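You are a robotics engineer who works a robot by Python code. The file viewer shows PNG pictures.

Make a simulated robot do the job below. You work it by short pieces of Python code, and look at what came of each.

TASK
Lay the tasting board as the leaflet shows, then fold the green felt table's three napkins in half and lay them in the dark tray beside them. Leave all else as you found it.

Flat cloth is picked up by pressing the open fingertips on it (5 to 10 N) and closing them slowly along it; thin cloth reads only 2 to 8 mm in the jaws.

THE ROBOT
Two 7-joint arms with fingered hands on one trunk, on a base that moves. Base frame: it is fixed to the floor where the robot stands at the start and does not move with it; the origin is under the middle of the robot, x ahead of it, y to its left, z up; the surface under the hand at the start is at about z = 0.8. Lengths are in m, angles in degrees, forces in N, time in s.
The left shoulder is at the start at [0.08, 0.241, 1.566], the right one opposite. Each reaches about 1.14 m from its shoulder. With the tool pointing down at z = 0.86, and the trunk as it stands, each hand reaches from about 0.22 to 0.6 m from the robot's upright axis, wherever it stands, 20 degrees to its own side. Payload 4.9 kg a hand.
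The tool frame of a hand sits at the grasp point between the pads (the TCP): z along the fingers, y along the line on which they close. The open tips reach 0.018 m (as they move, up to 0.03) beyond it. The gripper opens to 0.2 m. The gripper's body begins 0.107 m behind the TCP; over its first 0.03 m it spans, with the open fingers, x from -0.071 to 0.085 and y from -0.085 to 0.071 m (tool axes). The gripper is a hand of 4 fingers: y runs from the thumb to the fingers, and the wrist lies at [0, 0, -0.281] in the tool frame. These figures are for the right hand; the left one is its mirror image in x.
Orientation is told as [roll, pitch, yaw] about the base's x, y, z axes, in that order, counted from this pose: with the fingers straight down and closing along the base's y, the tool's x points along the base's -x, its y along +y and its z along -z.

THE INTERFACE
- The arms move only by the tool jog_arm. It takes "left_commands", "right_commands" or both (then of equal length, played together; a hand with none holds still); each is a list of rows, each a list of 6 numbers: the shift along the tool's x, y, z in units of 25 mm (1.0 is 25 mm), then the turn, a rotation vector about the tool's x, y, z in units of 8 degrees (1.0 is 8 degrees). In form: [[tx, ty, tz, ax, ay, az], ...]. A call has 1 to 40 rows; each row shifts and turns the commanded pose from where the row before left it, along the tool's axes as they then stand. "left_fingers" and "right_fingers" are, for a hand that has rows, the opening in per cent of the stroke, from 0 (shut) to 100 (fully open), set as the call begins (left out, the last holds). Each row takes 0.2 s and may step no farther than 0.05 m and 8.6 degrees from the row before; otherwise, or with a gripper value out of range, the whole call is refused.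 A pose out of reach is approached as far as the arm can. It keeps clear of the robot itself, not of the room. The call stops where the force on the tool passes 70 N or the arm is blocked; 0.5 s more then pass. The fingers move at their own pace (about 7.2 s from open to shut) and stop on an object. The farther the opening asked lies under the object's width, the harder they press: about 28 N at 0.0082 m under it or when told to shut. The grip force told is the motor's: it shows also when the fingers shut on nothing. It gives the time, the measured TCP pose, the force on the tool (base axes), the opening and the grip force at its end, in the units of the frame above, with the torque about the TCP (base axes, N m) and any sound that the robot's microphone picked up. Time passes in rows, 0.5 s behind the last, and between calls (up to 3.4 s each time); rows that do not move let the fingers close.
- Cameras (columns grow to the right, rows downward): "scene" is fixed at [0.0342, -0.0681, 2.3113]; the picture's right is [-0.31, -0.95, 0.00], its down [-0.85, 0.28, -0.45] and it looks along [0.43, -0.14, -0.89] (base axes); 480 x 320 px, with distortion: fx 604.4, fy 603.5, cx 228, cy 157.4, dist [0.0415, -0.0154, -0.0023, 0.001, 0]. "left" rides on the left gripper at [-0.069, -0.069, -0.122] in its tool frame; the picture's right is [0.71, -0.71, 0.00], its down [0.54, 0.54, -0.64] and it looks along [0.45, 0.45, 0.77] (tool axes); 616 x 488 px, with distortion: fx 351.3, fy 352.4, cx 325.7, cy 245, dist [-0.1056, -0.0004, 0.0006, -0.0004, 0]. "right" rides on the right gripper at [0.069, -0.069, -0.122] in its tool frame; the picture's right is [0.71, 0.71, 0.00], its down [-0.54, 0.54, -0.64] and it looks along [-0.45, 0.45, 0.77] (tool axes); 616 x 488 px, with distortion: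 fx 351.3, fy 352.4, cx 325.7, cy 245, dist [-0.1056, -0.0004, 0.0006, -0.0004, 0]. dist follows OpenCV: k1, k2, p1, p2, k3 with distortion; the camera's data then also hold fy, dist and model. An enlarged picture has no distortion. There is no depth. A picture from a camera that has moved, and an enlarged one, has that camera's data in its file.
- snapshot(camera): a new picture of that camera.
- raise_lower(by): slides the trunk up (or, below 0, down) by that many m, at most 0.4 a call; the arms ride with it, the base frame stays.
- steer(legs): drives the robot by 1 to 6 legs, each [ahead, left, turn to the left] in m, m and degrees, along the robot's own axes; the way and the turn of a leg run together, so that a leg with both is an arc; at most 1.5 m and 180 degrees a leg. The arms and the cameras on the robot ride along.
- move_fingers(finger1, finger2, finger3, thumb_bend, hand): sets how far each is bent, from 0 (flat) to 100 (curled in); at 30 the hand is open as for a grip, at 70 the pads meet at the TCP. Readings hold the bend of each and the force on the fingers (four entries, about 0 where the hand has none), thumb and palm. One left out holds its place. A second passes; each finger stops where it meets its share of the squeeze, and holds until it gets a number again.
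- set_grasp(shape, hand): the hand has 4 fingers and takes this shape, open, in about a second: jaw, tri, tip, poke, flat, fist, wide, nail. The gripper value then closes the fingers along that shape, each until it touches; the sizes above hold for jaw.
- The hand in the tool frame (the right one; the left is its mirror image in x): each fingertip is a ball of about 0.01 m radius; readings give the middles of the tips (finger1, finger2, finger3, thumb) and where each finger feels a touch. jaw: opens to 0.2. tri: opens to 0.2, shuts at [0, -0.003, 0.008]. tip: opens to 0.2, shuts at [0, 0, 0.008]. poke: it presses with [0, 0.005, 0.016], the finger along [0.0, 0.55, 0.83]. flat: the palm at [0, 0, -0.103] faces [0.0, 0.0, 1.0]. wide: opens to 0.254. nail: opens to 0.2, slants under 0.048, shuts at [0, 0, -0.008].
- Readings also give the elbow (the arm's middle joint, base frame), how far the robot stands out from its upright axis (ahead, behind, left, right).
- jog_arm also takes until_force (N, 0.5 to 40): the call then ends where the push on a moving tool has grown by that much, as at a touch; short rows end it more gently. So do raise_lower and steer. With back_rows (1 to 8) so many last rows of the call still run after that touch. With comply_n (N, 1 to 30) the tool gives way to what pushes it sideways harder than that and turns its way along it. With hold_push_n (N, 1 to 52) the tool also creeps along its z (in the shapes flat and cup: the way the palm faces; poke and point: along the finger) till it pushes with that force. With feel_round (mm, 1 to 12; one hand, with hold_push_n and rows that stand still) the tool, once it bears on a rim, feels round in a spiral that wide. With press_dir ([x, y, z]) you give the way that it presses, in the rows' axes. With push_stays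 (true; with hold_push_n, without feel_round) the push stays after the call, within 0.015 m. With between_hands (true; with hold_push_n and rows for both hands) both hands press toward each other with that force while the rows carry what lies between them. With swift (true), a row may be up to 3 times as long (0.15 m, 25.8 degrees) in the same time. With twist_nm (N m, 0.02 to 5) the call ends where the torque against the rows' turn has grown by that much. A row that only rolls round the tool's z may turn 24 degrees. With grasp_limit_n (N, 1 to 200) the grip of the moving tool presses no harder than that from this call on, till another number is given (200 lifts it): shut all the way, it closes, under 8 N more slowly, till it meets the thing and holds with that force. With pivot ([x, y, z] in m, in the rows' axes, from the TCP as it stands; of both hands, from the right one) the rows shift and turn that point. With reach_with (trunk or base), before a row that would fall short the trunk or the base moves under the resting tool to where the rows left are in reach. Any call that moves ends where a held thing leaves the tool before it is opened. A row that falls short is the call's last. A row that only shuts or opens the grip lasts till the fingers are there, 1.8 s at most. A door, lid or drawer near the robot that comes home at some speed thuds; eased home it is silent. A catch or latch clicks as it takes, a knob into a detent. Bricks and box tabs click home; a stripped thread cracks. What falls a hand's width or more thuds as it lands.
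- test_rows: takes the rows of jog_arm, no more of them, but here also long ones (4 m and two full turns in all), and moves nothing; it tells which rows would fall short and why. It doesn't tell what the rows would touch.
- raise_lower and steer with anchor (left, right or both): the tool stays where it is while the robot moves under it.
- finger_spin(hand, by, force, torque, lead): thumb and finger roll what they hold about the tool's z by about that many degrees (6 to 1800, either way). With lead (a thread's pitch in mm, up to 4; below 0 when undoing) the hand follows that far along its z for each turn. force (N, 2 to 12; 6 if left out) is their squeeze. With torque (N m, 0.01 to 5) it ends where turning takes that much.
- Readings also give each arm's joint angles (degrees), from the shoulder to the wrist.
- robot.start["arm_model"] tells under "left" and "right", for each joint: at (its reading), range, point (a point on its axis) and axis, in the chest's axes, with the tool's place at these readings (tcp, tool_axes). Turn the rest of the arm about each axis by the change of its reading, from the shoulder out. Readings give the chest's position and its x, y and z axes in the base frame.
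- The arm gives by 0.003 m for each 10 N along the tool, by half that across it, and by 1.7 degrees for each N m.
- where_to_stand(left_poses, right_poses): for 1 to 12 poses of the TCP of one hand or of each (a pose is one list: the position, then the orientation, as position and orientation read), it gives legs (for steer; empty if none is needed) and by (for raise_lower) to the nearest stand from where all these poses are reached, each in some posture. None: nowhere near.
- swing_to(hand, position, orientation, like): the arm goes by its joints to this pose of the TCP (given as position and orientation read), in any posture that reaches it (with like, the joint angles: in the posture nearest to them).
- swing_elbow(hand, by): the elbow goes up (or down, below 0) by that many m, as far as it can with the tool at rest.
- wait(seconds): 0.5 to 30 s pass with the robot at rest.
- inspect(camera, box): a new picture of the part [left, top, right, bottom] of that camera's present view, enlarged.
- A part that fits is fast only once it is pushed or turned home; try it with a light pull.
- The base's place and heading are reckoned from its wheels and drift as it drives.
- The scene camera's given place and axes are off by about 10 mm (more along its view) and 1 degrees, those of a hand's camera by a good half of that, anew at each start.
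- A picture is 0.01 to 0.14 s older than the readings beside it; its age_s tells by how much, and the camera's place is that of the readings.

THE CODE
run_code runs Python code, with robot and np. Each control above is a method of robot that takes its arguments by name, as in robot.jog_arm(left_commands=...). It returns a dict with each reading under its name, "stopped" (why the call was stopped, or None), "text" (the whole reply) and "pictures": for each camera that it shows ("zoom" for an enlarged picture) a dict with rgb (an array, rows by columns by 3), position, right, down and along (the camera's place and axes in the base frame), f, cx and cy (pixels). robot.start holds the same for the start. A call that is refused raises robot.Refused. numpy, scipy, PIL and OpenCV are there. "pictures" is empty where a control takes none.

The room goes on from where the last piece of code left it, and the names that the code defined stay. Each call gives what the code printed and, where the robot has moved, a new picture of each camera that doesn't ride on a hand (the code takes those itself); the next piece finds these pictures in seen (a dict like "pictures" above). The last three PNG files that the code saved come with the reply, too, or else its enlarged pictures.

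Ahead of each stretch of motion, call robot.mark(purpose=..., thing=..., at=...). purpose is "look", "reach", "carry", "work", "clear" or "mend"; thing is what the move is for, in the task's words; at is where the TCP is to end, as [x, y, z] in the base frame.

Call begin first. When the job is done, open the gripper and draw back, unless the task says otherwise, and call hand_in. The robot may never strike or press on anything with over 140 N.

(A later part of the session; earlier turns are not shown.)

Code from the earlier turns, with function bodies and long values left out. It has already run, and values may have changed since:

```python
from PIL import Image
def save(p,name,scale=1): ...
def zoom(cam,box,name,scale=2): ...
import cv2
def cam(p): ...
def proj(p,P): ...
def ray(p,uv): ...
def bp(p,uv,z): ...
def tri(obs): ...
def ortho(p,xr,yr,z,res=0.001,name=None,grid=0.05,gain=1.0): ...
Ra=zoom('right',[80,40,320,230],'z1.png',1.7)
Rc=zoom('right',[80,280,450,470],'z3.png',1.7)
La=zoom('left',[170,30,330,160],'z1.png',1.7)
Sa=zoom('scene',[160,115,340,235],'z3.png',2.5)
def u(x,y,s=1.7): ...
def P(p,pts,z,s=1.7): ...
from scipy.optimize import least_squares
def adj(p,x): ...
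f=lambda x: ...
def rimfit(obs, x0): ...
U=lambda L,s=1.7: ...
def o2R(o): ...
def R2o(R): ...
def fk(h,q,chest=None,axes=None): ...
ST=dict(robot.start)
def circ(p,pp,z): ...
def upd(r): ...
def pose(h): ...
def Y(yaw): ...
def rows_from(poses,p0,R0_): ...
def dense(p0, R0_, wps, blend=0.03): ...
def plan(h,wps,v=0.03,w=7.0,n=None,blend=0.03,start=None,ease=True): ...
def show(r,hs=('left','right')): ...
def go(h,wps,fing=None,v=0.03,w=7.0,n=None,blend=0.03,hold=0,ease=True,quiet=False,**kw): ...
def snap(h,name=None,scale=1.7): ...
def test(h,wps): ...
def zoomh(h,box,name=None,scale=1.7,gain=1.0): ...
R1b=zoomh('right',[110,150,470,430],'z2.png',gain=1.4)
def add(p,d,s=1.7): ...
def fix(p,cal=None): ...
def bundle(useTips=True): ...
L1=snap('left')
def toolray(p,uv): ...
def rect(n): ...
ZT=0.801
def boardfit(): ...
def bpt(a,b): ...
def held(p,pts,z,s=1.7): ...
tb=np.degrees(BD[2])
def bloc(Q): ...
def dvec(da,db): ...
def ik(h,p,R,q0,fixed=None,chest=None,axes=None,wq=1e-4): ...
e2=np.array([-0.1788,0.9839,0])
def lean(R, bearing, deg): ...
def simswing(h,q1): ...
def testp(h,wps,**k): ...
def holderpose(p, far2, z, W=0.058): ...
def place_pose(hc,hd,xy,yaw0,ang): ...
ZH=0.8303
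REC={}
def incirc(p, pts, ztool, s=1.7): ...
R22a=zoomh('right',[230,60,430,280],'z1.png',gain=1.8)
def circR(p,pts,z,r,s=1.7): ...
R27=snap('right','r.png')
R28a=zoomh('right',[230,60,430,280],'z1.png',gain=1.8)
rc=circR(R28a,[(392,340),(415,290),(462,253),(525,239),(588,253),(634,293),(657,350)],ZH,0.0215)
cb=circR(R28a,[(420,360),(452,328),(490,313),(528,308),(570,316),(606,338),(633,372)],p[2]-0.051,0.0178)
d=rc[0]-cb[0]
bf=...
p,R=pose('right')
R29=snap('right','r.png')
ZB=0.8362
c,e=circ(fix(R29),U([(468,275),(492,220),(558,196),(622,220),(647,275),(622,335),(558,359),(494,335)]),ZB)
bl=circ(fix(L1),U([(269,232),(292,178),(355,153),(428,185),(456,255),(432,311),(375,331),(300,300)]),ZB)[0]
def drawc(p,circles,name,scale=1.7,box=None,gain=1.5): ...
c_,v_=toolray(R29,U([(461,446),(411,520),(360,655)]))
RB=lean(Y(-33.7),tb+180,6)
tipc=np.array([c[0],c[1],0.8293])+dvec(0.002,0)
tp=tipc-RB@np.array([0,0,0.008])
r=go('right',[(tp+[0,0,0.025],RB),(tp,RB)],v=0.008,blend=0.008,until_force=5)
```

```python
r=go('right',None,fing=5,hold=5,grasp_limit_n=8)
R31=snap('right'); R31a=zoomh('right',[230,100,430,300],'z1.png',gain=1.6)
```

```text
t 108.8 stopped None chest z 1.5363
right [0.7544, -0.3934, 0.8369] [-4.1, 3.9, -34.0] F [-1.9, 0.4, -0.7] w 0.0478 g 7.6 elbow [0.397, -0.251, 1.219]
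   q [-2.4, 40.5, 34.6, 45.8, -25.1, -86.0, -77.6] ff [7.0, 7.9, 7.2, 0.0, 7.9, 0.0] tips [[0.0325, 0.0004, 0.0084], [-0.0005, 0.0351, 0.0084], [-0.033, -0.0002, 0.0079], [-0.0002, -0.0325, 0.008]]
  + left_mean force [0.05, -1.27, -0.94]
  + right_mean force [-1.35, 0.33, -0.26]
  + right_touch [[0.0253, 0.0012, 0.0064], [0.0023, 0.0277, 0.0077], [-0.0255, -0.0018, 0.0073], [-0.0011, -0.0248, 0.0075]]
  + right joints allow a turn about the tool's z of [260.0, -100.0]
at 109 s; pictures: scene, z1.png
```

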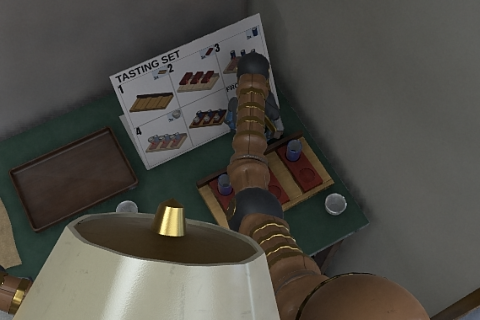

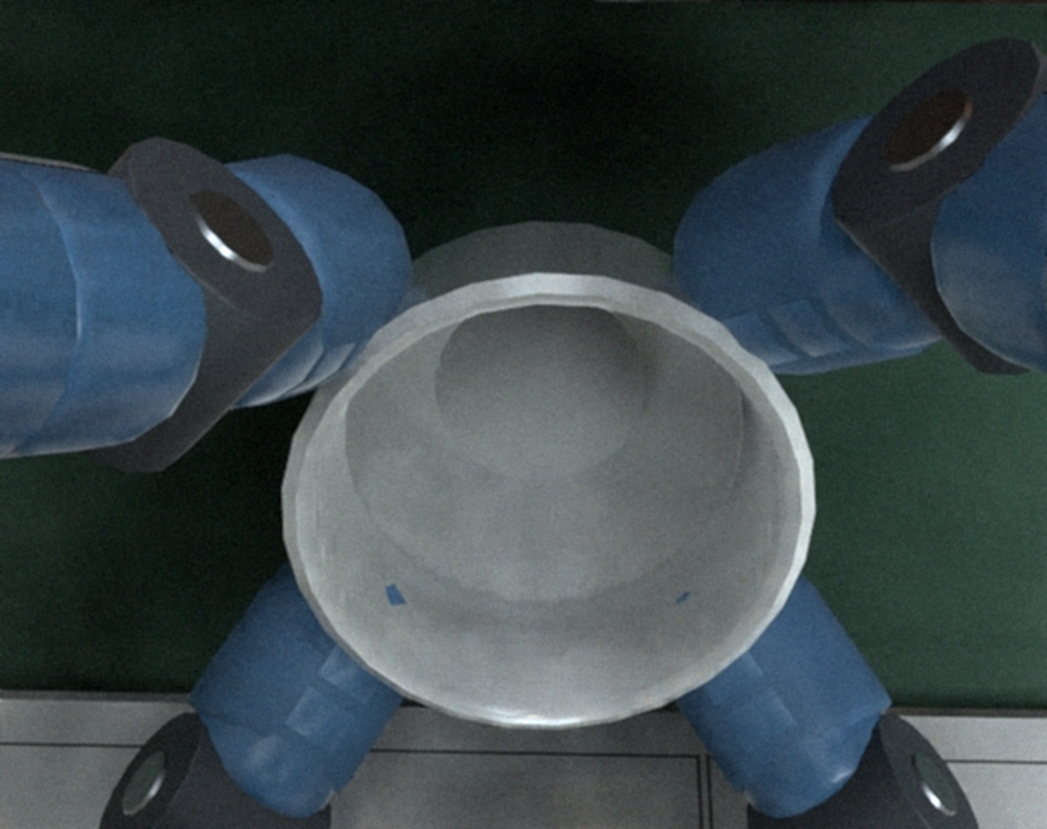

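```python
for z in (0.804,0.807,0.81,0.813): print(z,circ(fix(La),U([(445,370),(480,295),(545,277),(620,320),(648,400),(625,465),(560,492),(480,455)]),z)[0])
def bowlfit(p,rim,floor=None,r=0.0283,rf=0.0135,df=0.028):
    q=fix(p); o,v=ray(q,U(rim)); t=p['tcp'][0]
    if floor: _,vf=ray(q,U(floor))
    def f(x):
        n=np.array([x[3],x[4],1.]); n/=np.linalg.norm(n); C_=x[:3]
        Q=o+v*(((C_-o)@n)/(v@n))[:,None]; res=list(np.linalg.norm(Q-C_,axis=1)-r)
        if floor:
            F=C_-df*n; Q=o+vf*(((F-o)@n)/(vf@n))[:,None]; res+=list(0.7*(np.linalg.norm(Q-F,axis=1)-rf))
        return np.array(res)*1000
    s=least_squares(f,[*t,0,0]); x=s.x; n=np.array([x[3],x[4],1.]); n/=np.linalg.norm(n)
    return x[:3],n,np.abs(s.fun).max()
rimA=[(281,500),(310,395),(400,315),(548,272),(700,312),(790,395),(817,495),(790,600),(700,688),(548,729),(400,695),(310,605)]
print(bowlfit(R31a,rimA))
p,R=pose('right')
cb_=bowlfit(R31a,rimA)[0]; off=cb_-p; print(off)
t=REC['Mn'][0][:2]+[0.001,0.0007]-off[:2]
robot.mark(purpose='carry',thing='white bowl',at=[float(t[0]),float(t[1]),0.862])
r=go('right',[([p[0],p[1],0.94],RB),([t[0],t[1],0.94],RB),([t[0],t[1],0.885],RB)],v=0.025,blend=0.03)
R32a=zoomh('right',[230,80,430,280],'z1.png',gain=1.6)
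```

```text
0.804 [ 0.6452 -0.0015  0.0132]
0.807 [ 0.6453 -0.0025  0.0131]
0.81 [ 0.6454 -0.0035  0.013 ]
0.813 [ 0.6456 -0.0045  0.0128]
(array([ 0.7557, -0.3909,  0.8368]), array([ 0.025 , -0.0006,  0.9997]), np.float64(0.25129115958299686))
[ 0.0013  0.0025 -0.0001]
t 112.1 stopped None chest z 1.5366
right [0.5734, -0.3866, 0.8858] [-4.2, 4.3, -33.5] F [-0.6, 0.4, -0.3] w 0.0471 g 8.1 elbow [0.219, -0.223, 1.11]
   q [-18.6, 13.9, 40.8, 93.2, -12.8, -108.4, -81.1] ff [7.4, 8.0, 6.7, 0.0, 7.0, 0.0] tips [[0.0325, 0.0004, 0.0084], [-0.0005, 0.0351, 0.0084], [-0.033, -0.0002, 0.0079], [-0.0002, -0.0325, 0.008]]
  + right_touch [[0.026, 0.0015, 0.0073], [0.0016, 0.028, 0.008], [-0.0263, -0.0018, 0.0076], [-0.0009, -0.0244, 0.0071]]
  + right joints allow a turn about the tool's z of [160.0, -90.0]
at 112 s; pictures: scene, z1.png
```

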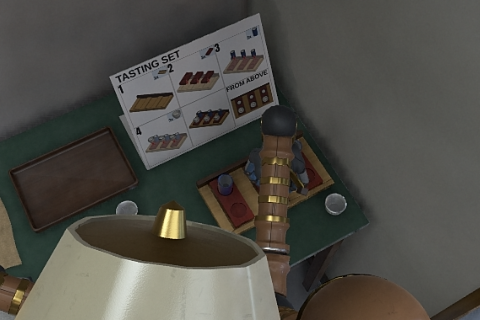

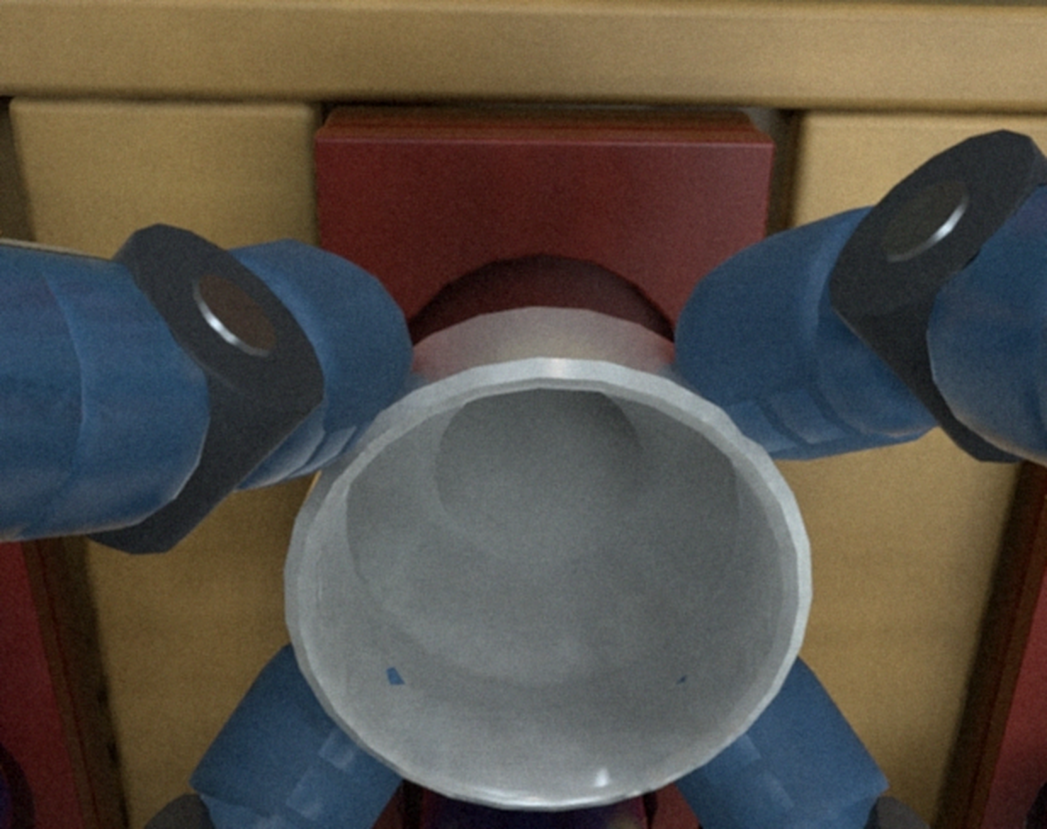

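```python
p,R=pose('right')
rim=[(284,580),(312,480),(400,400),(548,357),(698,396),(785,476),(812,575),(787,680),(700,768),(548,811),(400,777),(312,688)]
flo=[(436,455),(450,415),(445,505),(485,548),(540,562),(600,545),(640,470),(628,420)]
print(bowlfit(R32a,rim)); C_,n_,e=bowlfit(R32a,rim,flo,rf=0.0132,df=0.032); print(C_,n_,e)
rc=circR(R32a,[(410,325),(445,288),(490,263),(543,254),(597,265),(642,292),(675,330)],ZH,0.0215); print('recess',rc,REC['Mn'][0])
print('holder corners',bloc(P(fix(R32a),[(316,139),(773,143)],ZH)))
foot=C_-0.035*n_; d=rc[0]-foot[:2]; print(foot,d); assert np.linalg.norm(d)<0.004
r=go('right',[([p[0]+d[0],p[1]+d[1],0.873],RB),([p[0]+d[0],p[1]+d[1],0.858],RB)],v=0.004,blend=0.004,until_force=5,ease=False)
R33a=zoomh('right',[230,80,430,280],'z1.png',gain=1.6)
```

```text
(array([ 0.575 , -0.384 ,  0.8849]), array([0.0177, 0.0007, 0.9998]), np.float64(0.25705824637881414))
[ 0.5748 -0.3841  0.8853] [0.0288 0.0104 0.9995] 0.38826096486096334
recess (array([ 0.575 , -0.3836]), np.float64(0.00018175357212614138)) [ 0.5746 -0.3844  0.0217]
holder corners [[-0.0722 -0.0301]
 [-0.072   0.0272]]
[ 0.5738 -0.3844  0.8503] [0.0013 0.0009]
t 114.2 stopped stopped in row 7 (right hand): the force on the tool changed by as much as was asked; the commanded pose now lies on the row's line, as far along as the tool got chest z 1.5365
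right [0.5751, -0.3857, 0.8624] [-4.1, 4.4, -34.0] F [-1.5, 0.4, -0.8] w 0.0471 g 7.9 elbow [0.217, -0.224, 1.109]
   q [-18.4, 13.6, 40.6, 90.1, -12.3, -105.3, -80.0] ff [7.6, 8.0, 7.1, 0.0, 7.5, 0.0] tips [[0.0325, 0.0004, 0.0084], [-0.0005, 0.0351, 0.0084], [-0.033, -0.0002, 0.0079], [-0.0002, -0.0325, 0.008]]
  + right_touch [[0.0262, 0.0004, 0.0068], [0.0021, 0.0288, 0.0078], [-0.0267, -0.0011, 0.0077], [-0.0008, -0.0253, 0.0076]]
  + right joints allow a turn about the tool's z of [170.0, -90.0]
  + stopped in row 7 (right hand) the force on the tool changed by as much as was asked; the commanded pose now lies on the row's line, as far along as the tool got
at 114 s; pictures: scene, z1.png
```

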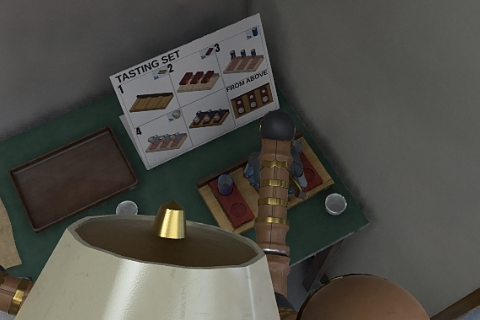

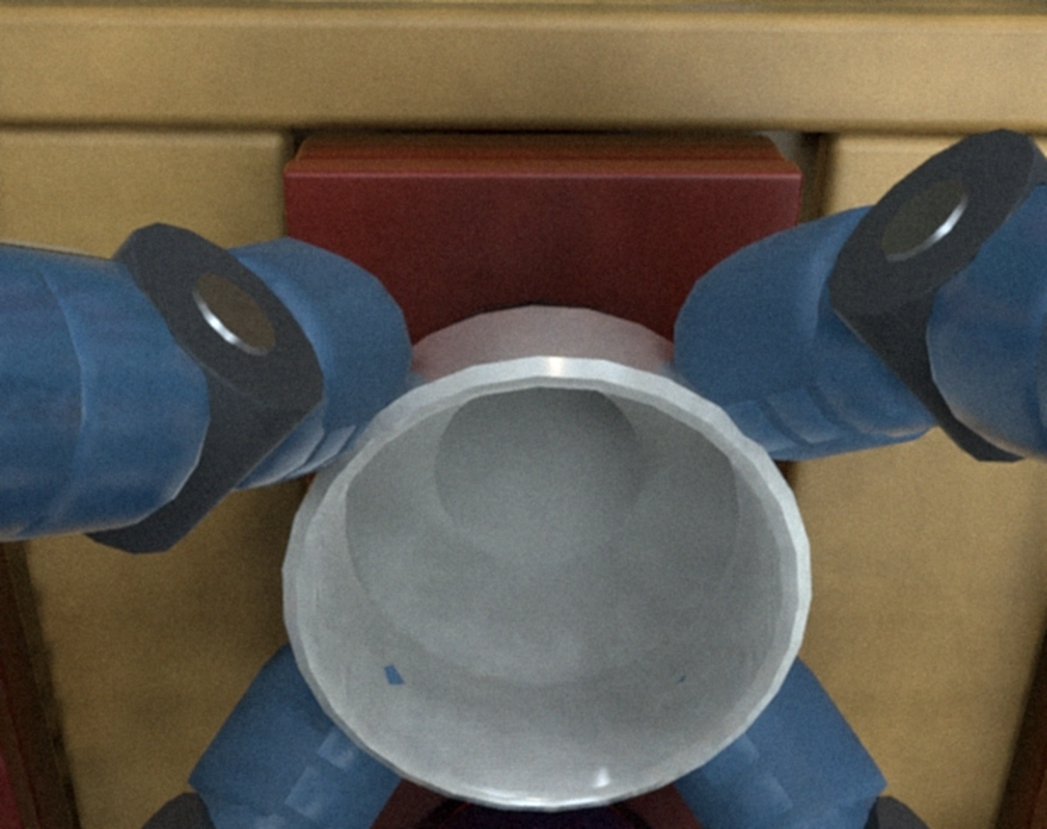

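```python
robot.mark(purpose='clear',thing='white bowl',at=[0.575,-0.386,0.9])
r=go('right',None,fing=34,hold=4,quiet=True); print(r['stopped'],ST['right_width'])
bn=circ(fix(Ra),U([(166,325),(215,232),(290,217),(420,275),(495,420),(460,505),(380,530),(230,455)]),ZB)[0]; print(bn,bloc(bn),bn[:2]@e2[:2])
RW=lean(Y(-33.7),tb-90,6); print(RW[:,2])
robot.mark(purpose='reach',thing='white bowl',at=[float(bn[0]),float(bn[1]),0.837])
p,R=pose('right')
wp=[([p[0]-0.002,p[1],0.908],RB),([bn[0],bn[1]+0.005,0.90],RW),([bn[0],bn[1]+0.003,0.878],RW)]
print(testp('right',wp,v=0.022,blend=0.02))
r=go('right',wp,v=0.022,blend=0.02)
R34=snap('right','r.png'); print(ST['stands out'])
```

```text
None 0.0659
[ 0.4939 -0.5271  0.028 ] [[-0.1439 -0.1264]] -0.6069405037600266
[ 0.0204 -0.1025 -0.9945]
every row is in reach
t 118.9 stopped None chest z 1.5366
right [0.4936, -0.5244, 0.8776] [-4.5, -4.0, -33.5] F [-0.4, -0.2, -1.3] w 0.0659 g 0.0 elbow [0.151, -0.259, 1.094]
   q [-9.1, 4.8, 43.8, 101.4, -7.8, -100.4, -92.7] ff [0.1, 0.1, 0.0, 0.0, 0.0, 0.0] tips [[0.044, 0.0005, 0.0092], [0.0004, 0.0439, 0.008], [-0.0438, -0.0001, 0.0075], [0.0003, -0.0427, 0.0089]]
  + right joints allow a turn about the tool's z of [340.0, -80.0]
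[0.58, 0.3, 0.4, 0.6]
at 119 s; pictures: scene, r.png
```

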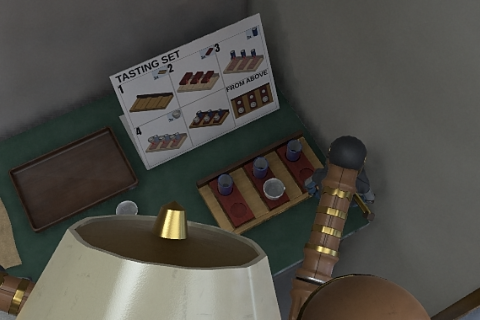

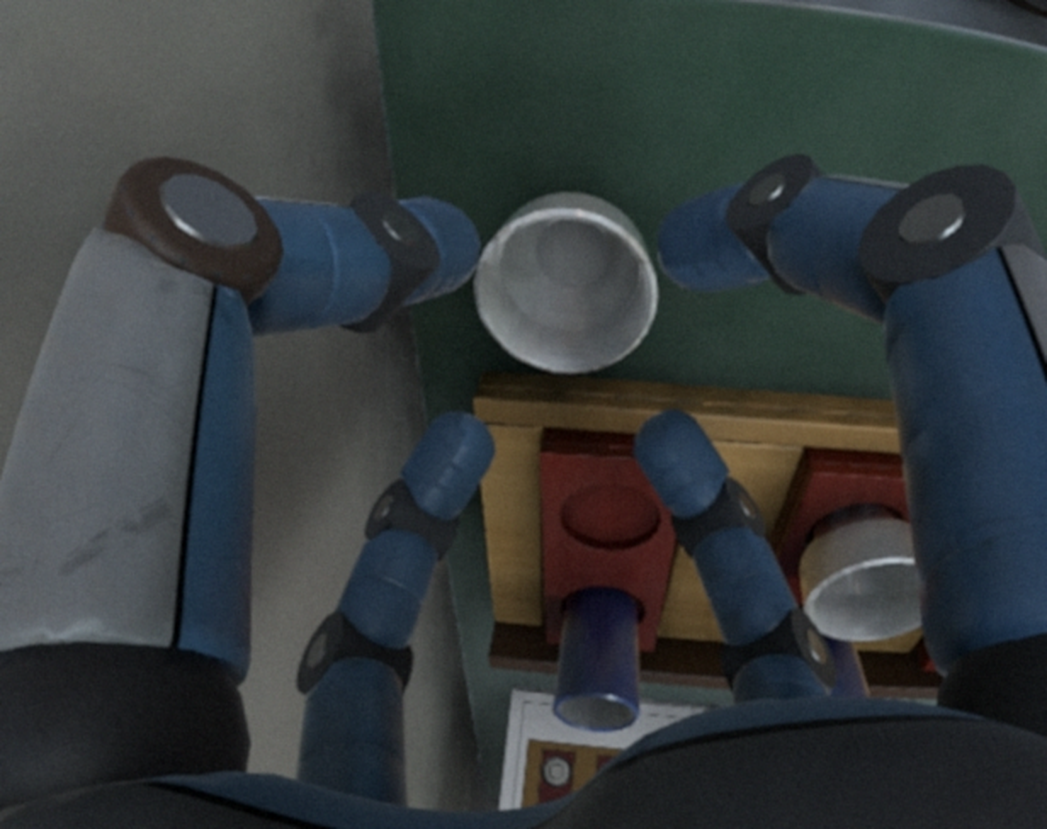

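```python
c,e=circ(fix(R34),U([(474,285),(499,231),(566,207),(633,233),(658,290),(633,350),(566,375),(499,347)]),ZB); print(c,e)
assert np.linalg.norm(c[:2]-bn[:2])<0.004
tp=np.array([c[0],c[1],0.829])-RW@np.array([0,0,0.008])
r=go('right',[(tp+[0,0,0.025],RW),(tp,RW)],v=0.008,blend=0.008,until_force=5,quiet=True); print(r['stopped'],ST['right_position'])
assert r['stopped'] is None
r=go('right',None,fing=5,hold=5,grasp_limit_n=8)
assert ST['right_width']>0.04 and min(np.array(ST['right_finger forces'])[[0,1,2,4]])>2
p,R=pose('right'); off=(R@np.array([0,0.001,0.008]))
t=REC['Rn'][0][:2]+[0.001,0.0007]-off[:2]
robot.mark(purpose='carry',thing='white bowl',at=[float(t[0]),float(t[1]),0.862])
r=go('right',[([p[0],p[1]+0.003,0.895],RW),([t[0],t[1],0.895],RW),([t[0],t[1],0.885],RW)],v=0.02,blend=0.025)
R35a=zoomh('right',[230,80,430,280],'z1.png',gain=1.6)
```

```text
[ 0.4943 -0.5276  0.0285] 0.0004915291405182404
None [0.4945, -0.5274, 0.8382]
t 122.8 stopped None chest z 1.5366
right [0.4945, -0.5267, 0.8378] [-4.3, -4.4, -33.5] F [-0.4, 0.7, -0.4] w 0.0475 g 8.5 elbow [0.145, -0.26, 1.093]
   q [-8.8, 4.0, 43.5, 96.5, -7.0, -94.6, -91.8] ff [7.8, 8.5, 7.6, 0.0, 8.2, 0.0] tips [[0.0343, 0.0003, 0.0079], [-0.0008, 0.0341, 0.0077], [-0.0346, -0.0003, 0.0076], [0.0005, -0.032, 0.0075]]
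  + left_mean force [0.28, -0.09, -0.41]
  + right_mean force [-0.46, 0.75, 0.12]
  + right_touch [[0.0262, 0.0011, 0.0078], [0.0006, 0.027, 0.0074], [-0.0268, -0.0014, 0.0078], [-0.0008, -0.0247, 0.0066]]
  + right joints allow a turn about the tool's z of [340.0, -80.0]
t 125.5 stopped None chest z 1.5363
right [0.5933, -0.4879, 0.8852] [-4.3, -4.4, -33.5] F [-0.6, 0.1, -0.9] w 0.0471 g 8.5 elbow [0.234, -0.24, 1.114]
   q [-11.0, 15.8, 42.6, 91.4, -15.3, -98.3, -90.1] ff [7.3, 8.1, 7.1, 0.0, 7.6, 0.0] tips [[0.0343, 0.0003, 0.0079], [-0.0008, 0.0341, 0.0077], [-0.0346, -0.0003, 0.0076], [0.0005, -0.032, 0.0075]]
  + right_touch [[0.0271, 0.0016, 0.0078], [-0.0001, 0.0268, 0.0086], [-0.0268, -0.0014, 0.0062], [-0.0014, -0.0249, 0.0068]]
  + right joints allow a turn about the tool's z of [310.0, -90.0]
at 125 s; pictures: scene, z1.png
```

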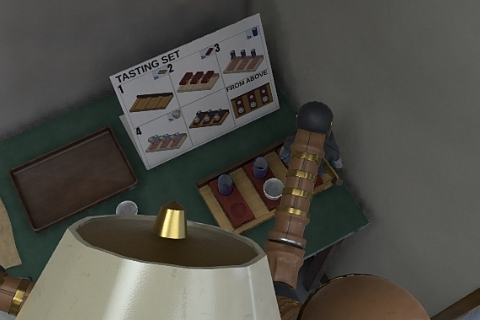

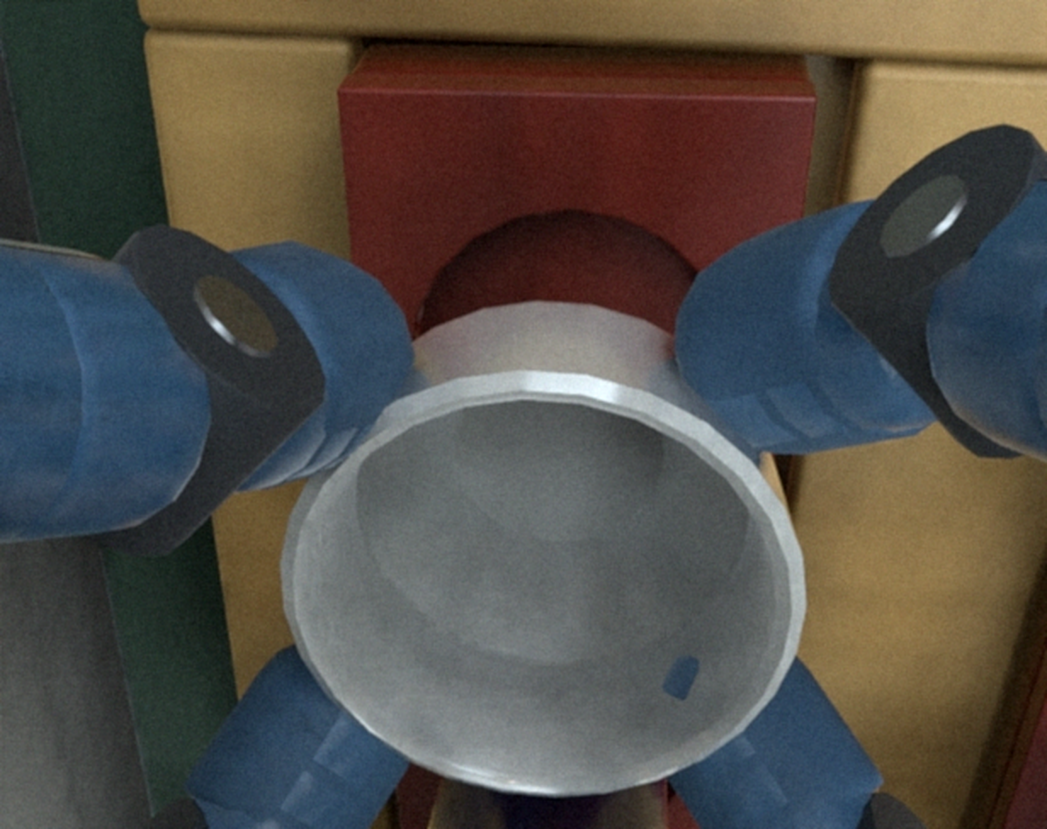

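```python
p,R=pose('right')
rim=[(281,575),(305,487),(385,412),(543,370),(690,412),(775,492),(806,592),(785,680),(700,762),(555,798),(410,760),(312,680)]
flo=[(455,430),(465,480),(505,523),(565,541),(625,522),(662,465)]
print(bowlfit(R35a,rim)); C_,n_,e=bowlfit(R35a,rim,flo,rf=0.0132,df=0.032); print(C_,n_,e)
rc=circR(R35a,[(420,315),(445,265),(500,224),(565,210),(625,222),(670,248),(697,275)],ZH,0.0215); print('recess',rc,REC['Rn'][0])
foot=C_-0.035*n_; d=rc[0]-foot[:2]; print(foot,d); assert np.linalg.norm(d)<0.004
r=go('right',[([p[0]+d[0],p[1]+d[1],0.873],RW),([p[0]+d[0],p[1]+d[1],0.858],RW)],v=0.004,blend=0.004,until_force=5,ease=False)
assert ST['right_position'][2]<0.8645
robot.mark(purpose='clear',thing='white bowl',at=[0.593,-0.488,0.92])
r=go('right',None,fing=35,hold=4,quiet=True); print(r['stopped'],ST['right_width'])
robot.mark(purpose='reach',thing='white bowl',at=[float(bl[0]),float(bl[1]),0.837])
p,R=pose('right')
wp=[([p[0],p[1],0.935],RW),([0.60,-0.25,0.94],Y(-33.7)),([bl[0],bl[1],0.92],Y(-33.7)),([bl[0],bl[1],0.88],Y(-33.7))]
print(testp('right',wp,v=0.035,blend=0.03))
print(ST['left_elbow'])
```

```text
(array([ 0.596 , -0.4861,  0.8836]), array([-0.0015,  0.0208,  0.9998]), np.float64(0.3484766879923822))
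[ 0.5956 -0.4862  0.8842] [0.0125 0.017  0.9998] 0.3282887219379311
recess (array([ 0.5946, -0.4872]), np.float64(0.0002981150572207436)) [ 0.5934 -0.488   0.0214]
[ 0.5951 -0.4868  0.8492] [-0.0005 -0.0005]
t 127.5 stopped stopped in row 7 (right hand): the force on the tool changed by as much as was asked; the commanded pose now lies on the row's line, as far along as the tool got chest z 1.5362
right [0.5937, -0.4877, 0.8624] [-4.3, -4.4, -33.5] F [-0.4, 0.8, -0.2] w 0.0473 g 8.7 elbow [0.231, -0.241, 1.113]
   q [-10.7, 15.3, 42.4, 88.6, -14.8, -95.3, -89.4] ff [8.7, 9.2, 7.8, 0.1, 7.6, 0.0] tips [[0.0343, 0.0003, 0.0079], [-0.0008, 0.0341, 0.0077], [-0.0346, -0.0003, 0.0076], [0.0005, -0.032, 0.0075]]
  + right_touch [[0.0272, 0.0009, 0.0077], [0.0012, 0.0272, 0.0081], [-0.0272, -0.0011, 0.0058], [-0.002, -0.0253, 0.0072]]
  + right joints allow a turn about the tool's z of [310.0, -90.0]
  + stopped in row 7 (right hand) the force on the tool changed by as much as was asked; the commanded pose now lies on the row's line, as far along as the tool got
None 0.0684
every row is in reach
[0.201, -0.02, 1.192]
at 130 s; pictures: scene
```

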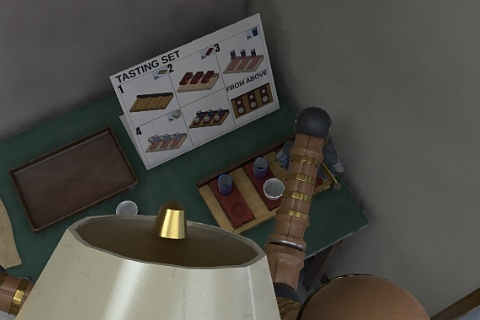

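```python
r=upd(robot.swing_elbow(hand='left',by=-0.09)); show(r,('left',))
r=go('right',wp,v=0.035,blend=0.03)
R36=snap('right','r.png')
```

```text
t 130.6 stopped None chest z 1.5366
left [0.4491, 0.3008, 1.0009] [0.1, -0.1, -79.7] F [0.2, 1.2, 0.7] w 0.0787 g 0.0 elbow [0.157, 0.037, 1.144]
   q [-79.7, 30.3, 108.5, 128.6, -31.4, -114.4, -35.4] ff [0.0, 0.0, 0.1, 0.0, 0.0, 0.1] tips [[-0.0483, 0.0003, 0.0077], [0.0, 0.0481, 0.0082], [0.0492, 0.0001, 0.0076], [-0.0007, -0.05, 0.0077]]
  + left hand out of reach, approached as far as the arm can row 1
t 135.5 stopped None chest z 1.5364
right [0.6458, -0.0016, 0.882] [0.0, 0.3, -33.9] F [-1.0, 0.6, -1.7] w 0.0685 g 0.1 elbow [0.244, -0.112, 1.139]
   q [-43.9, 22.9, 29.8, 79.3, -11.1, -99.2, -41.9] ff [0.1, 0.0, 0.1, 0.0, 0.1, 0.1] tips [[0.0439, -0.0015, 0.0074], [0.0007, 0.044, 0.0097], [-0.0432, 0.0004, 0.0086], [0.0004, -0.0454, 0.0074]]
  + right joints allow a turn about the tool's z of [60.0, -140.0]
at 136 s; pictures: scene, r.png
```

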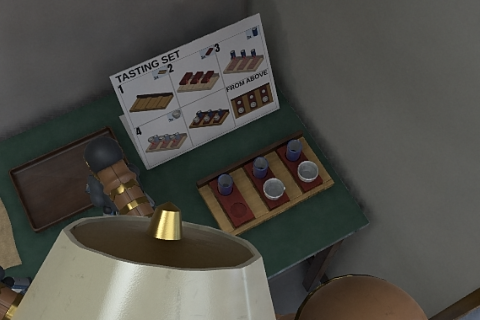

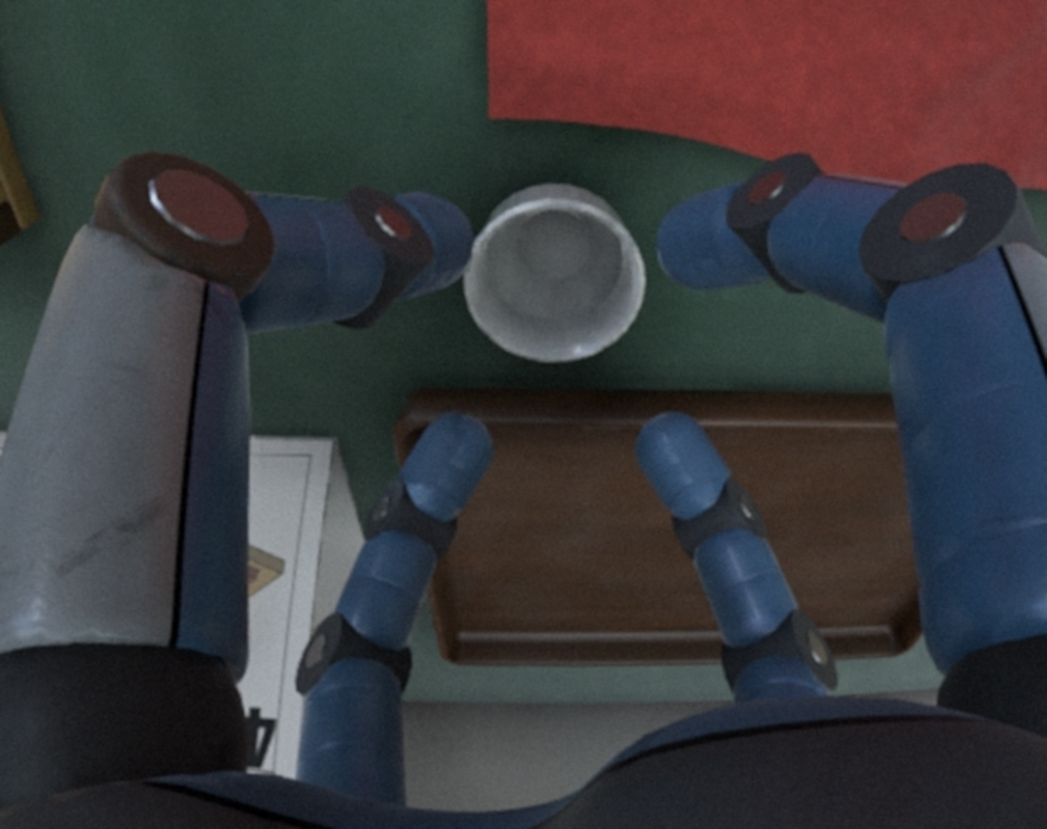

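```python
c,e=circ(fix(R36),U([(463,278),(488,222),(554,198),(620,222),(646,277),(621,338),(554,363),(488,337)]),ZB); print(c,e)
assert np.linalg.norm(c[:2]-bl[:2])<0.004
R36t=zoomh('right',[200,210,570,430],'z2.png',gain=1.8)
RV=Y(-33.7)
r=go('right',[([c[0],c[1],0.862],RV),([c[0],c[1],0.837],RV)],v=0.01,blend=0.008,quiet=True); print(r['stopped'],ST['right_position'])
r=go('right',None,fing=5,hold=5,grasp_limit_n=8)
assert ST['right_width']>0.04 and min(np.array(ST['right_finger forces'])[[0,1,2,4]])>2
p,R=pose('right'); off=(R@np.array([0,0.0015,0.008]))
t=REC['Ln'][0][:2]+[0.001,0.0005]-off[:2]
robot.mark(purpose='carry',thing='white bowl',at=[float(t[0]),float(t[1]),0.862])
r=go('right',[([p[0],p[1],0.90],RV),([t[0],t[1],0.915],RV),([t[0],t[1],0.885],RV)],v=0.028,blend=0.025)
R37a=zoomh('right',[230,80,430,280],'z1.png',gain=1.6)
```

```text
[ 0.6448 -0.0037  0.0284] 0.0002974459177264334
None [0.645, -0.0034, 0.837]
t 139.1 stopped None chest z 1.5364
right [0.6455, -0.004, 0.8366] [0.0, -0.2, -33.4] F [-0.7, 0.4, 0.0] w 0.0461 g 7.5 elbow [0.242, -0.118, 1.136]
   q [-42.9, 22.3, 29.3, 73.7, -10.9, -93.0, -41.7] ff [8.8, 7.6, 8.4, 0.1, 8.6, 0.0] tips [[0.0331, 0.0002, 0.0089], [0.0008, 0.0331, 0.008], [-0.0343, -0.0002, 0.0074], [-0.0002, -0.0327, 0.0072]]
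  + left_mean force [1.01, 0.0, 0.97]
  + right_mean force [-0.84, 0.17, 0.12]
  + right_touch [[0.026, -0.0002, 0.0081], [0.0001, 0.0249, 0.0075], [-0.0283, -0.0006, 0.0077], [-0.0004, -0.0255, 0.0088]]
  + right joints allow a turn about the tool's z of [70.0, -140.0]
t 143.4 stopped None chest z 1.5367
right [0.5553, -0.2803, 0.8838] [0.0, 0.3, -33.8] F [-1.0, 0.3, -1.2] w 0.0467 g 7.8 elbow [0.148, -0.231, 1.093]
   q [-29.7, 3.9, 36.4, 102.8, -2.3, -106.0, -63.4] ff [9.5, 7.1, 8.3, 0.0, 8.8, 0.1] tips [[0.0345, -0.0002, 0.0092], [0.0003, 0.0319, 0.0079], [-0.0343, 0.0003, 0.0083], [-0.0002, -0.0327, 0.0072]]
  + right_touch [[0.0265, -0.0017, 0.0086], [0.0004, 0.0249, 0.0074], [-0.0266, 0.0, 0.0074], [0.0, -0.0247, 0.0068]]
  + right joints allow a turn about the tool's z of [250.0, -110.0]
at 143 s; pictures: scene, z2.png, z1.png
```

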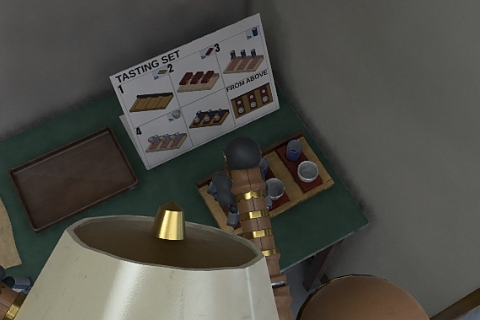

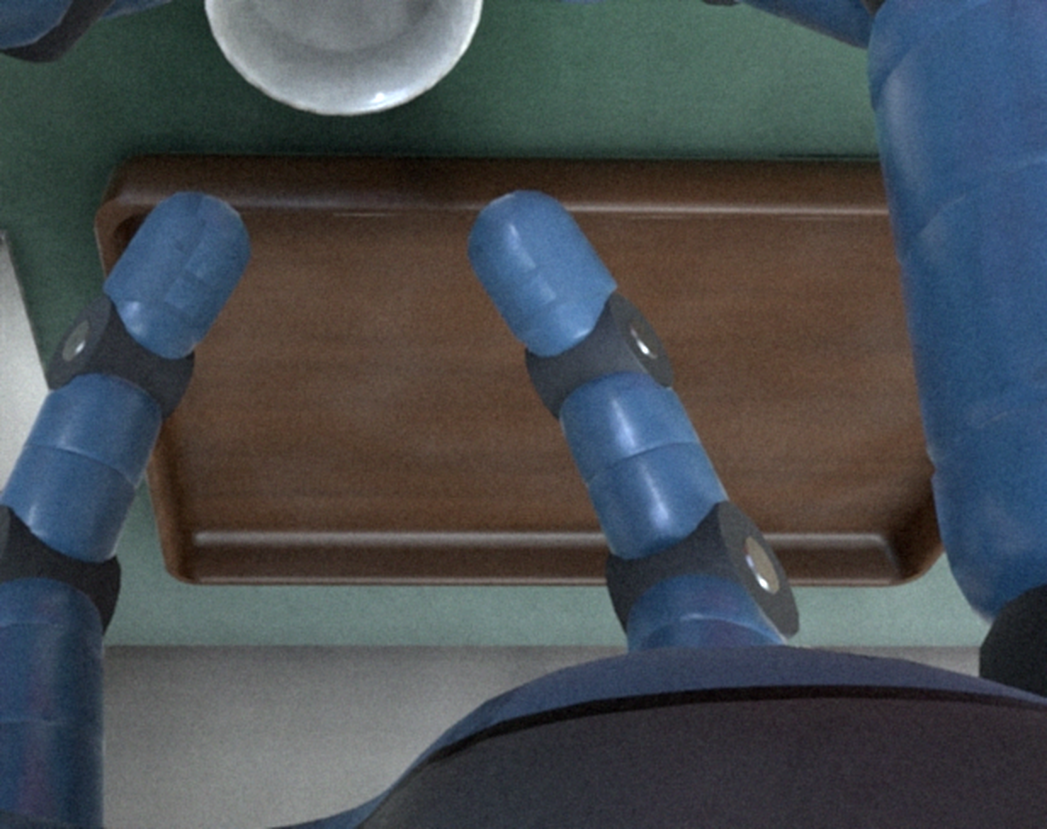

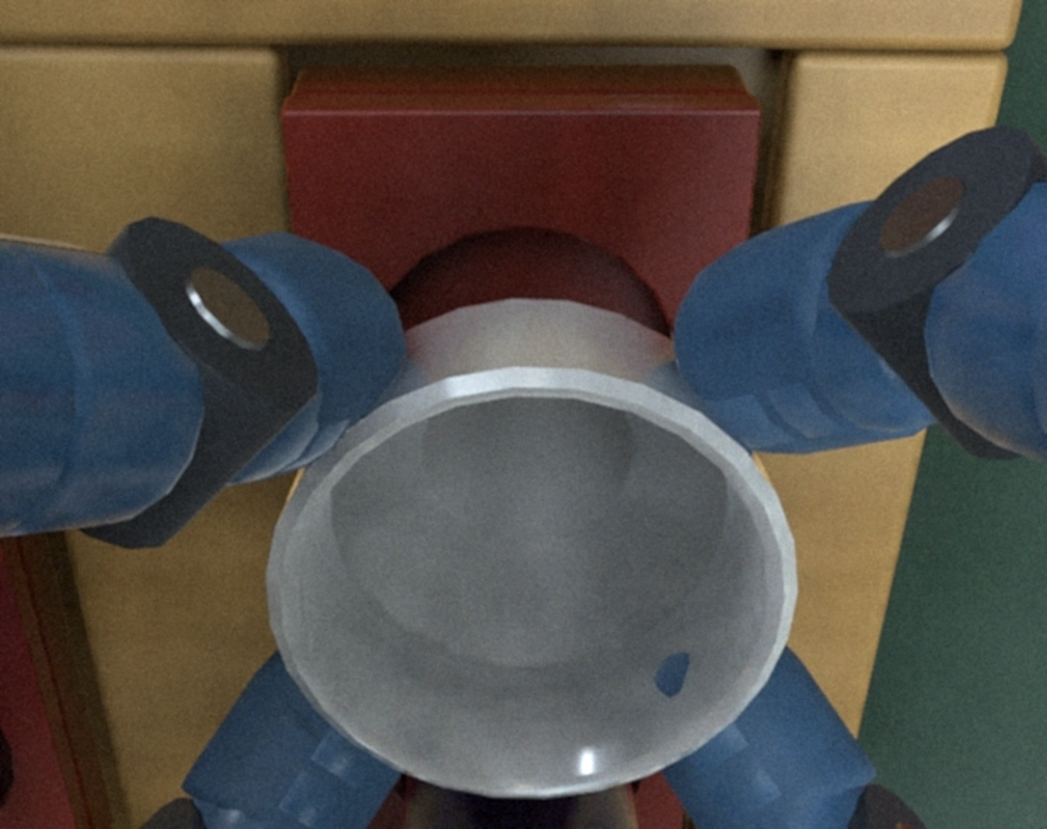

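```python
p,R=pose('right')
rim=[(266,575),(292,487),(372,410),(530,366),(680,408),(768,488),(798,578),(775,678),(692,760),(535,800),(385,762),(296,680)]
C_,n_,e=bowlfit(R37a,rim); print(C_,n_,e)
rc=circR(R37a,[(390,293),(425,257),(470,236),(520,227),(575,237),(630,270),(668,325)],ZH,0.0215); print('recess',rc,REC['Ln'][0])
foot=C_-0.035*(n_+[0,0,1])/2; d=rc[0]-foot[:2]; print(foot,d); assert np.linalg.norm(d)<0.004
r=go('right',[([p[0]+d[0],p[1]+d[1],0.873],RV),([p[0]+d[0],p[1]+d[1],0.858],RV)],v=0.004,blend=0.004,until_force=5,ease=False)
assert ST['right_position'][2]<0.8645
robot.mark(purpose='clear',thing='white bowl',at=[0.55,-0.28,0.93])
r=go('right',None,fing=35,hold=4,quiet=True); print(r['stopped'],ST['right_width'])
p,R=pose('right')
r=go('right',[([p[0],p[1],0.92],RV),([0.50,-0.12,0.96],RV)],v=0.028,blend=0.03)
R38=snap('right','r.png')
S3=zoomh('scene',[185,120,345,240],'z1.png',2.5,gain=1.6)
```

```text
[ 0.5573 -0.2797  0.8836] [ 0.0077 -0.0509  0.9987] 0.19265783261340416
recess (array([ 0.5583, -0.28  ]), np.float64(0.00021283566465941234)) [ 0.5574 -0.2802  0.0217]
[ 0.5571 -0.2788  0.8486] [ 0.0011 -0.0012]
t 145.6 stopped stopped in row 7 (right hand): the force on the tool changed by as much as was asked; the commanded pose now lies on the row's line, as far along as the tool got chest z 1.5367
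right [0.5571, -0.2814, 0.8616] [0.1, -0.1, -33.8] F [-1.4, 0.8, -0.5] w 0.0471 g 7.6 elbow [0.144, -0.233, 1.092]
   q [-29.5, 3.4, 36.1, 100.2, -2.0, -102.6, -63.1] ff [9.4, 7.2, 8.7, 0.0, 9.3, 0.1] tips [[0.0331, -0.0001, 0.0078], [0.0003, 0.0319, 0.0079], [-0.0349, -0.0024, 0.0088], [-0.0002, -0.0327, 0.0072]]
  + right_touch [[0.0263, -0.0011, 0.0078], [0.0004, 0.0253, 0.0075], [-0.0279, -0.001, 0.0067], [0.0007, -0.0261, 0.007]]
  + right joints allow a turn about the tool's z of [230.0, -110.0]
  + stopped in row 7 (right hand) the force on the tool changed by as much as was asked; the commanded pose now lies on the row's line, as far along as the tool got
None 0.0699
t 152.9 stopped None chest z 1.5371
right [0.5003, -0.1196, 0.9595] [0.0, 0.0, -33.8] F [0.5, -0.2, -1.7] w 0.0701 g 0.2 elbow [0.104, -0.0959, 1.113]
   q [-97.1, 18.8, 94.0, 116.2, -20.5, -113.3, -61.9] ff [0.1, 0.0, 0.1, 0.0, 0.1, 0.0] tips [[0.0445, -0.0008, 0.0091], [-0.0005, 0.045, 0.0084], [-0.0453, -0.0005, 0.0087], [0.0, -0.0449, 0.0076]]
  + right joints allow a turn about the tool's z of [0.0, -110.0]
at 153 s; pictures: scene, r.png, z1.png
```

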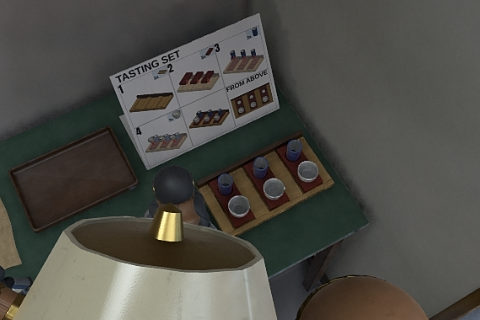

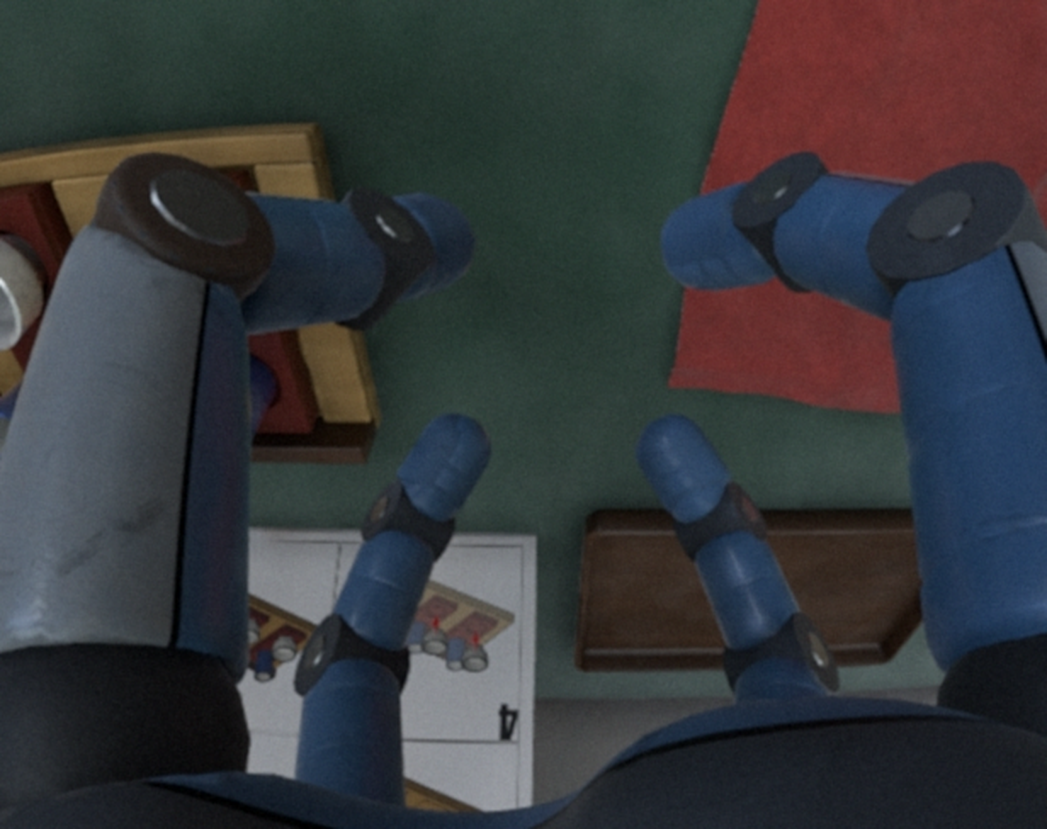

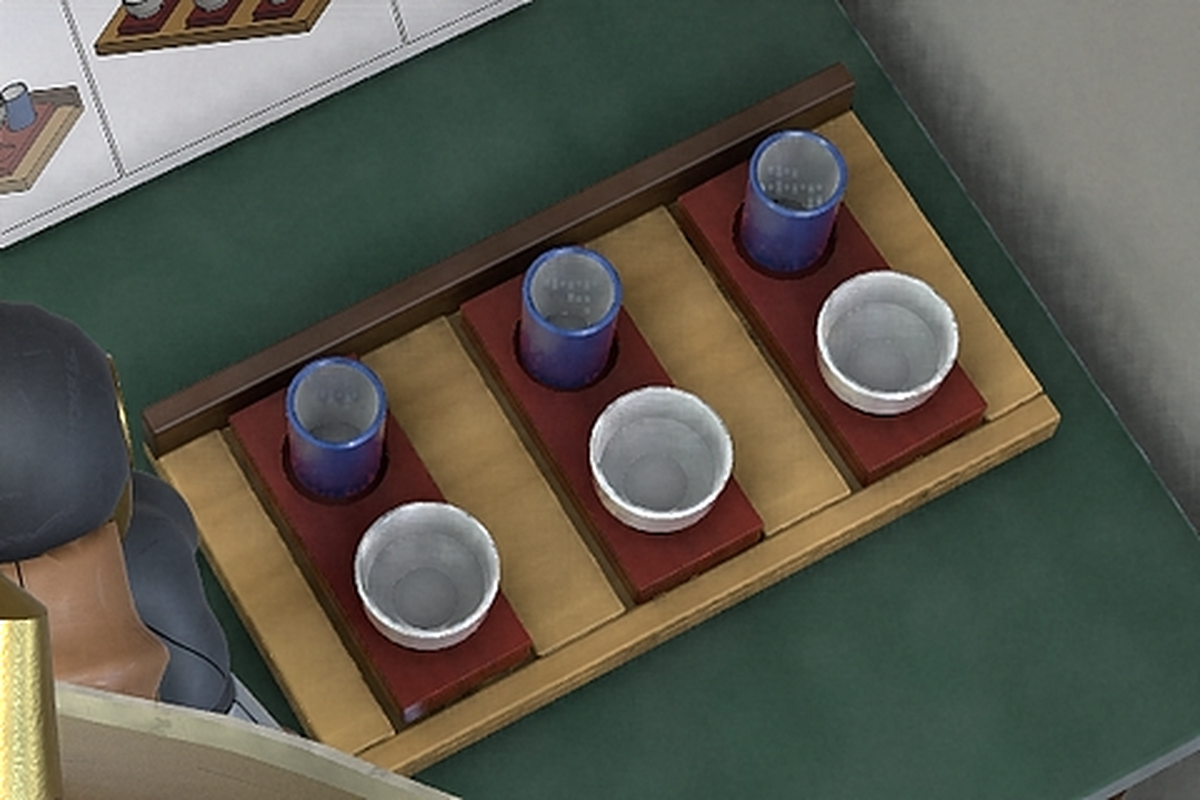

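```python
TH=np.radians(10.2); E1=np.array([np.cos(TH),np.sin(TH),0]); E2=np.array([-np.sin(TH),np.cos(TH),0])
def T(a,b,z=0.): return a*E1+b*E2+np.array([0,0,z])
def Ti(Q): Q=np.atleast_2d(Q); return np.c_[Q@E1,Q@E2,Q[:,2]]
def orthoT(p,ar,br,z,res=0.001,name=None,grid=0.05,gain=1.0):
    q=dict(fix(p)); Rz=np.array([E1,E2,[0,0,1]])
    for k in('position','right','down','along'): q[k]=Rz@np.array(q[k])
    return ortho(q,ar,br,z,res,name,grid,gain)
L3=snap('left'); L3a=zoomh('left',[0,0,616,488],'z1.png',gain=1.1)
S4=snap('scene'); S4['hand']='scene'
_=orthoT(L3,(0.25,1.15),(-0.15,0.95),ZT,0.001,'ol.png',gain=1.1)
_=orthoT(S4,(0.25,1.15),(-0.5,0.4),ZT,0.001,'os.png',gain=1.6)
```

```text
at 153 s; pictures: z1.png, ol.png, os.png
```

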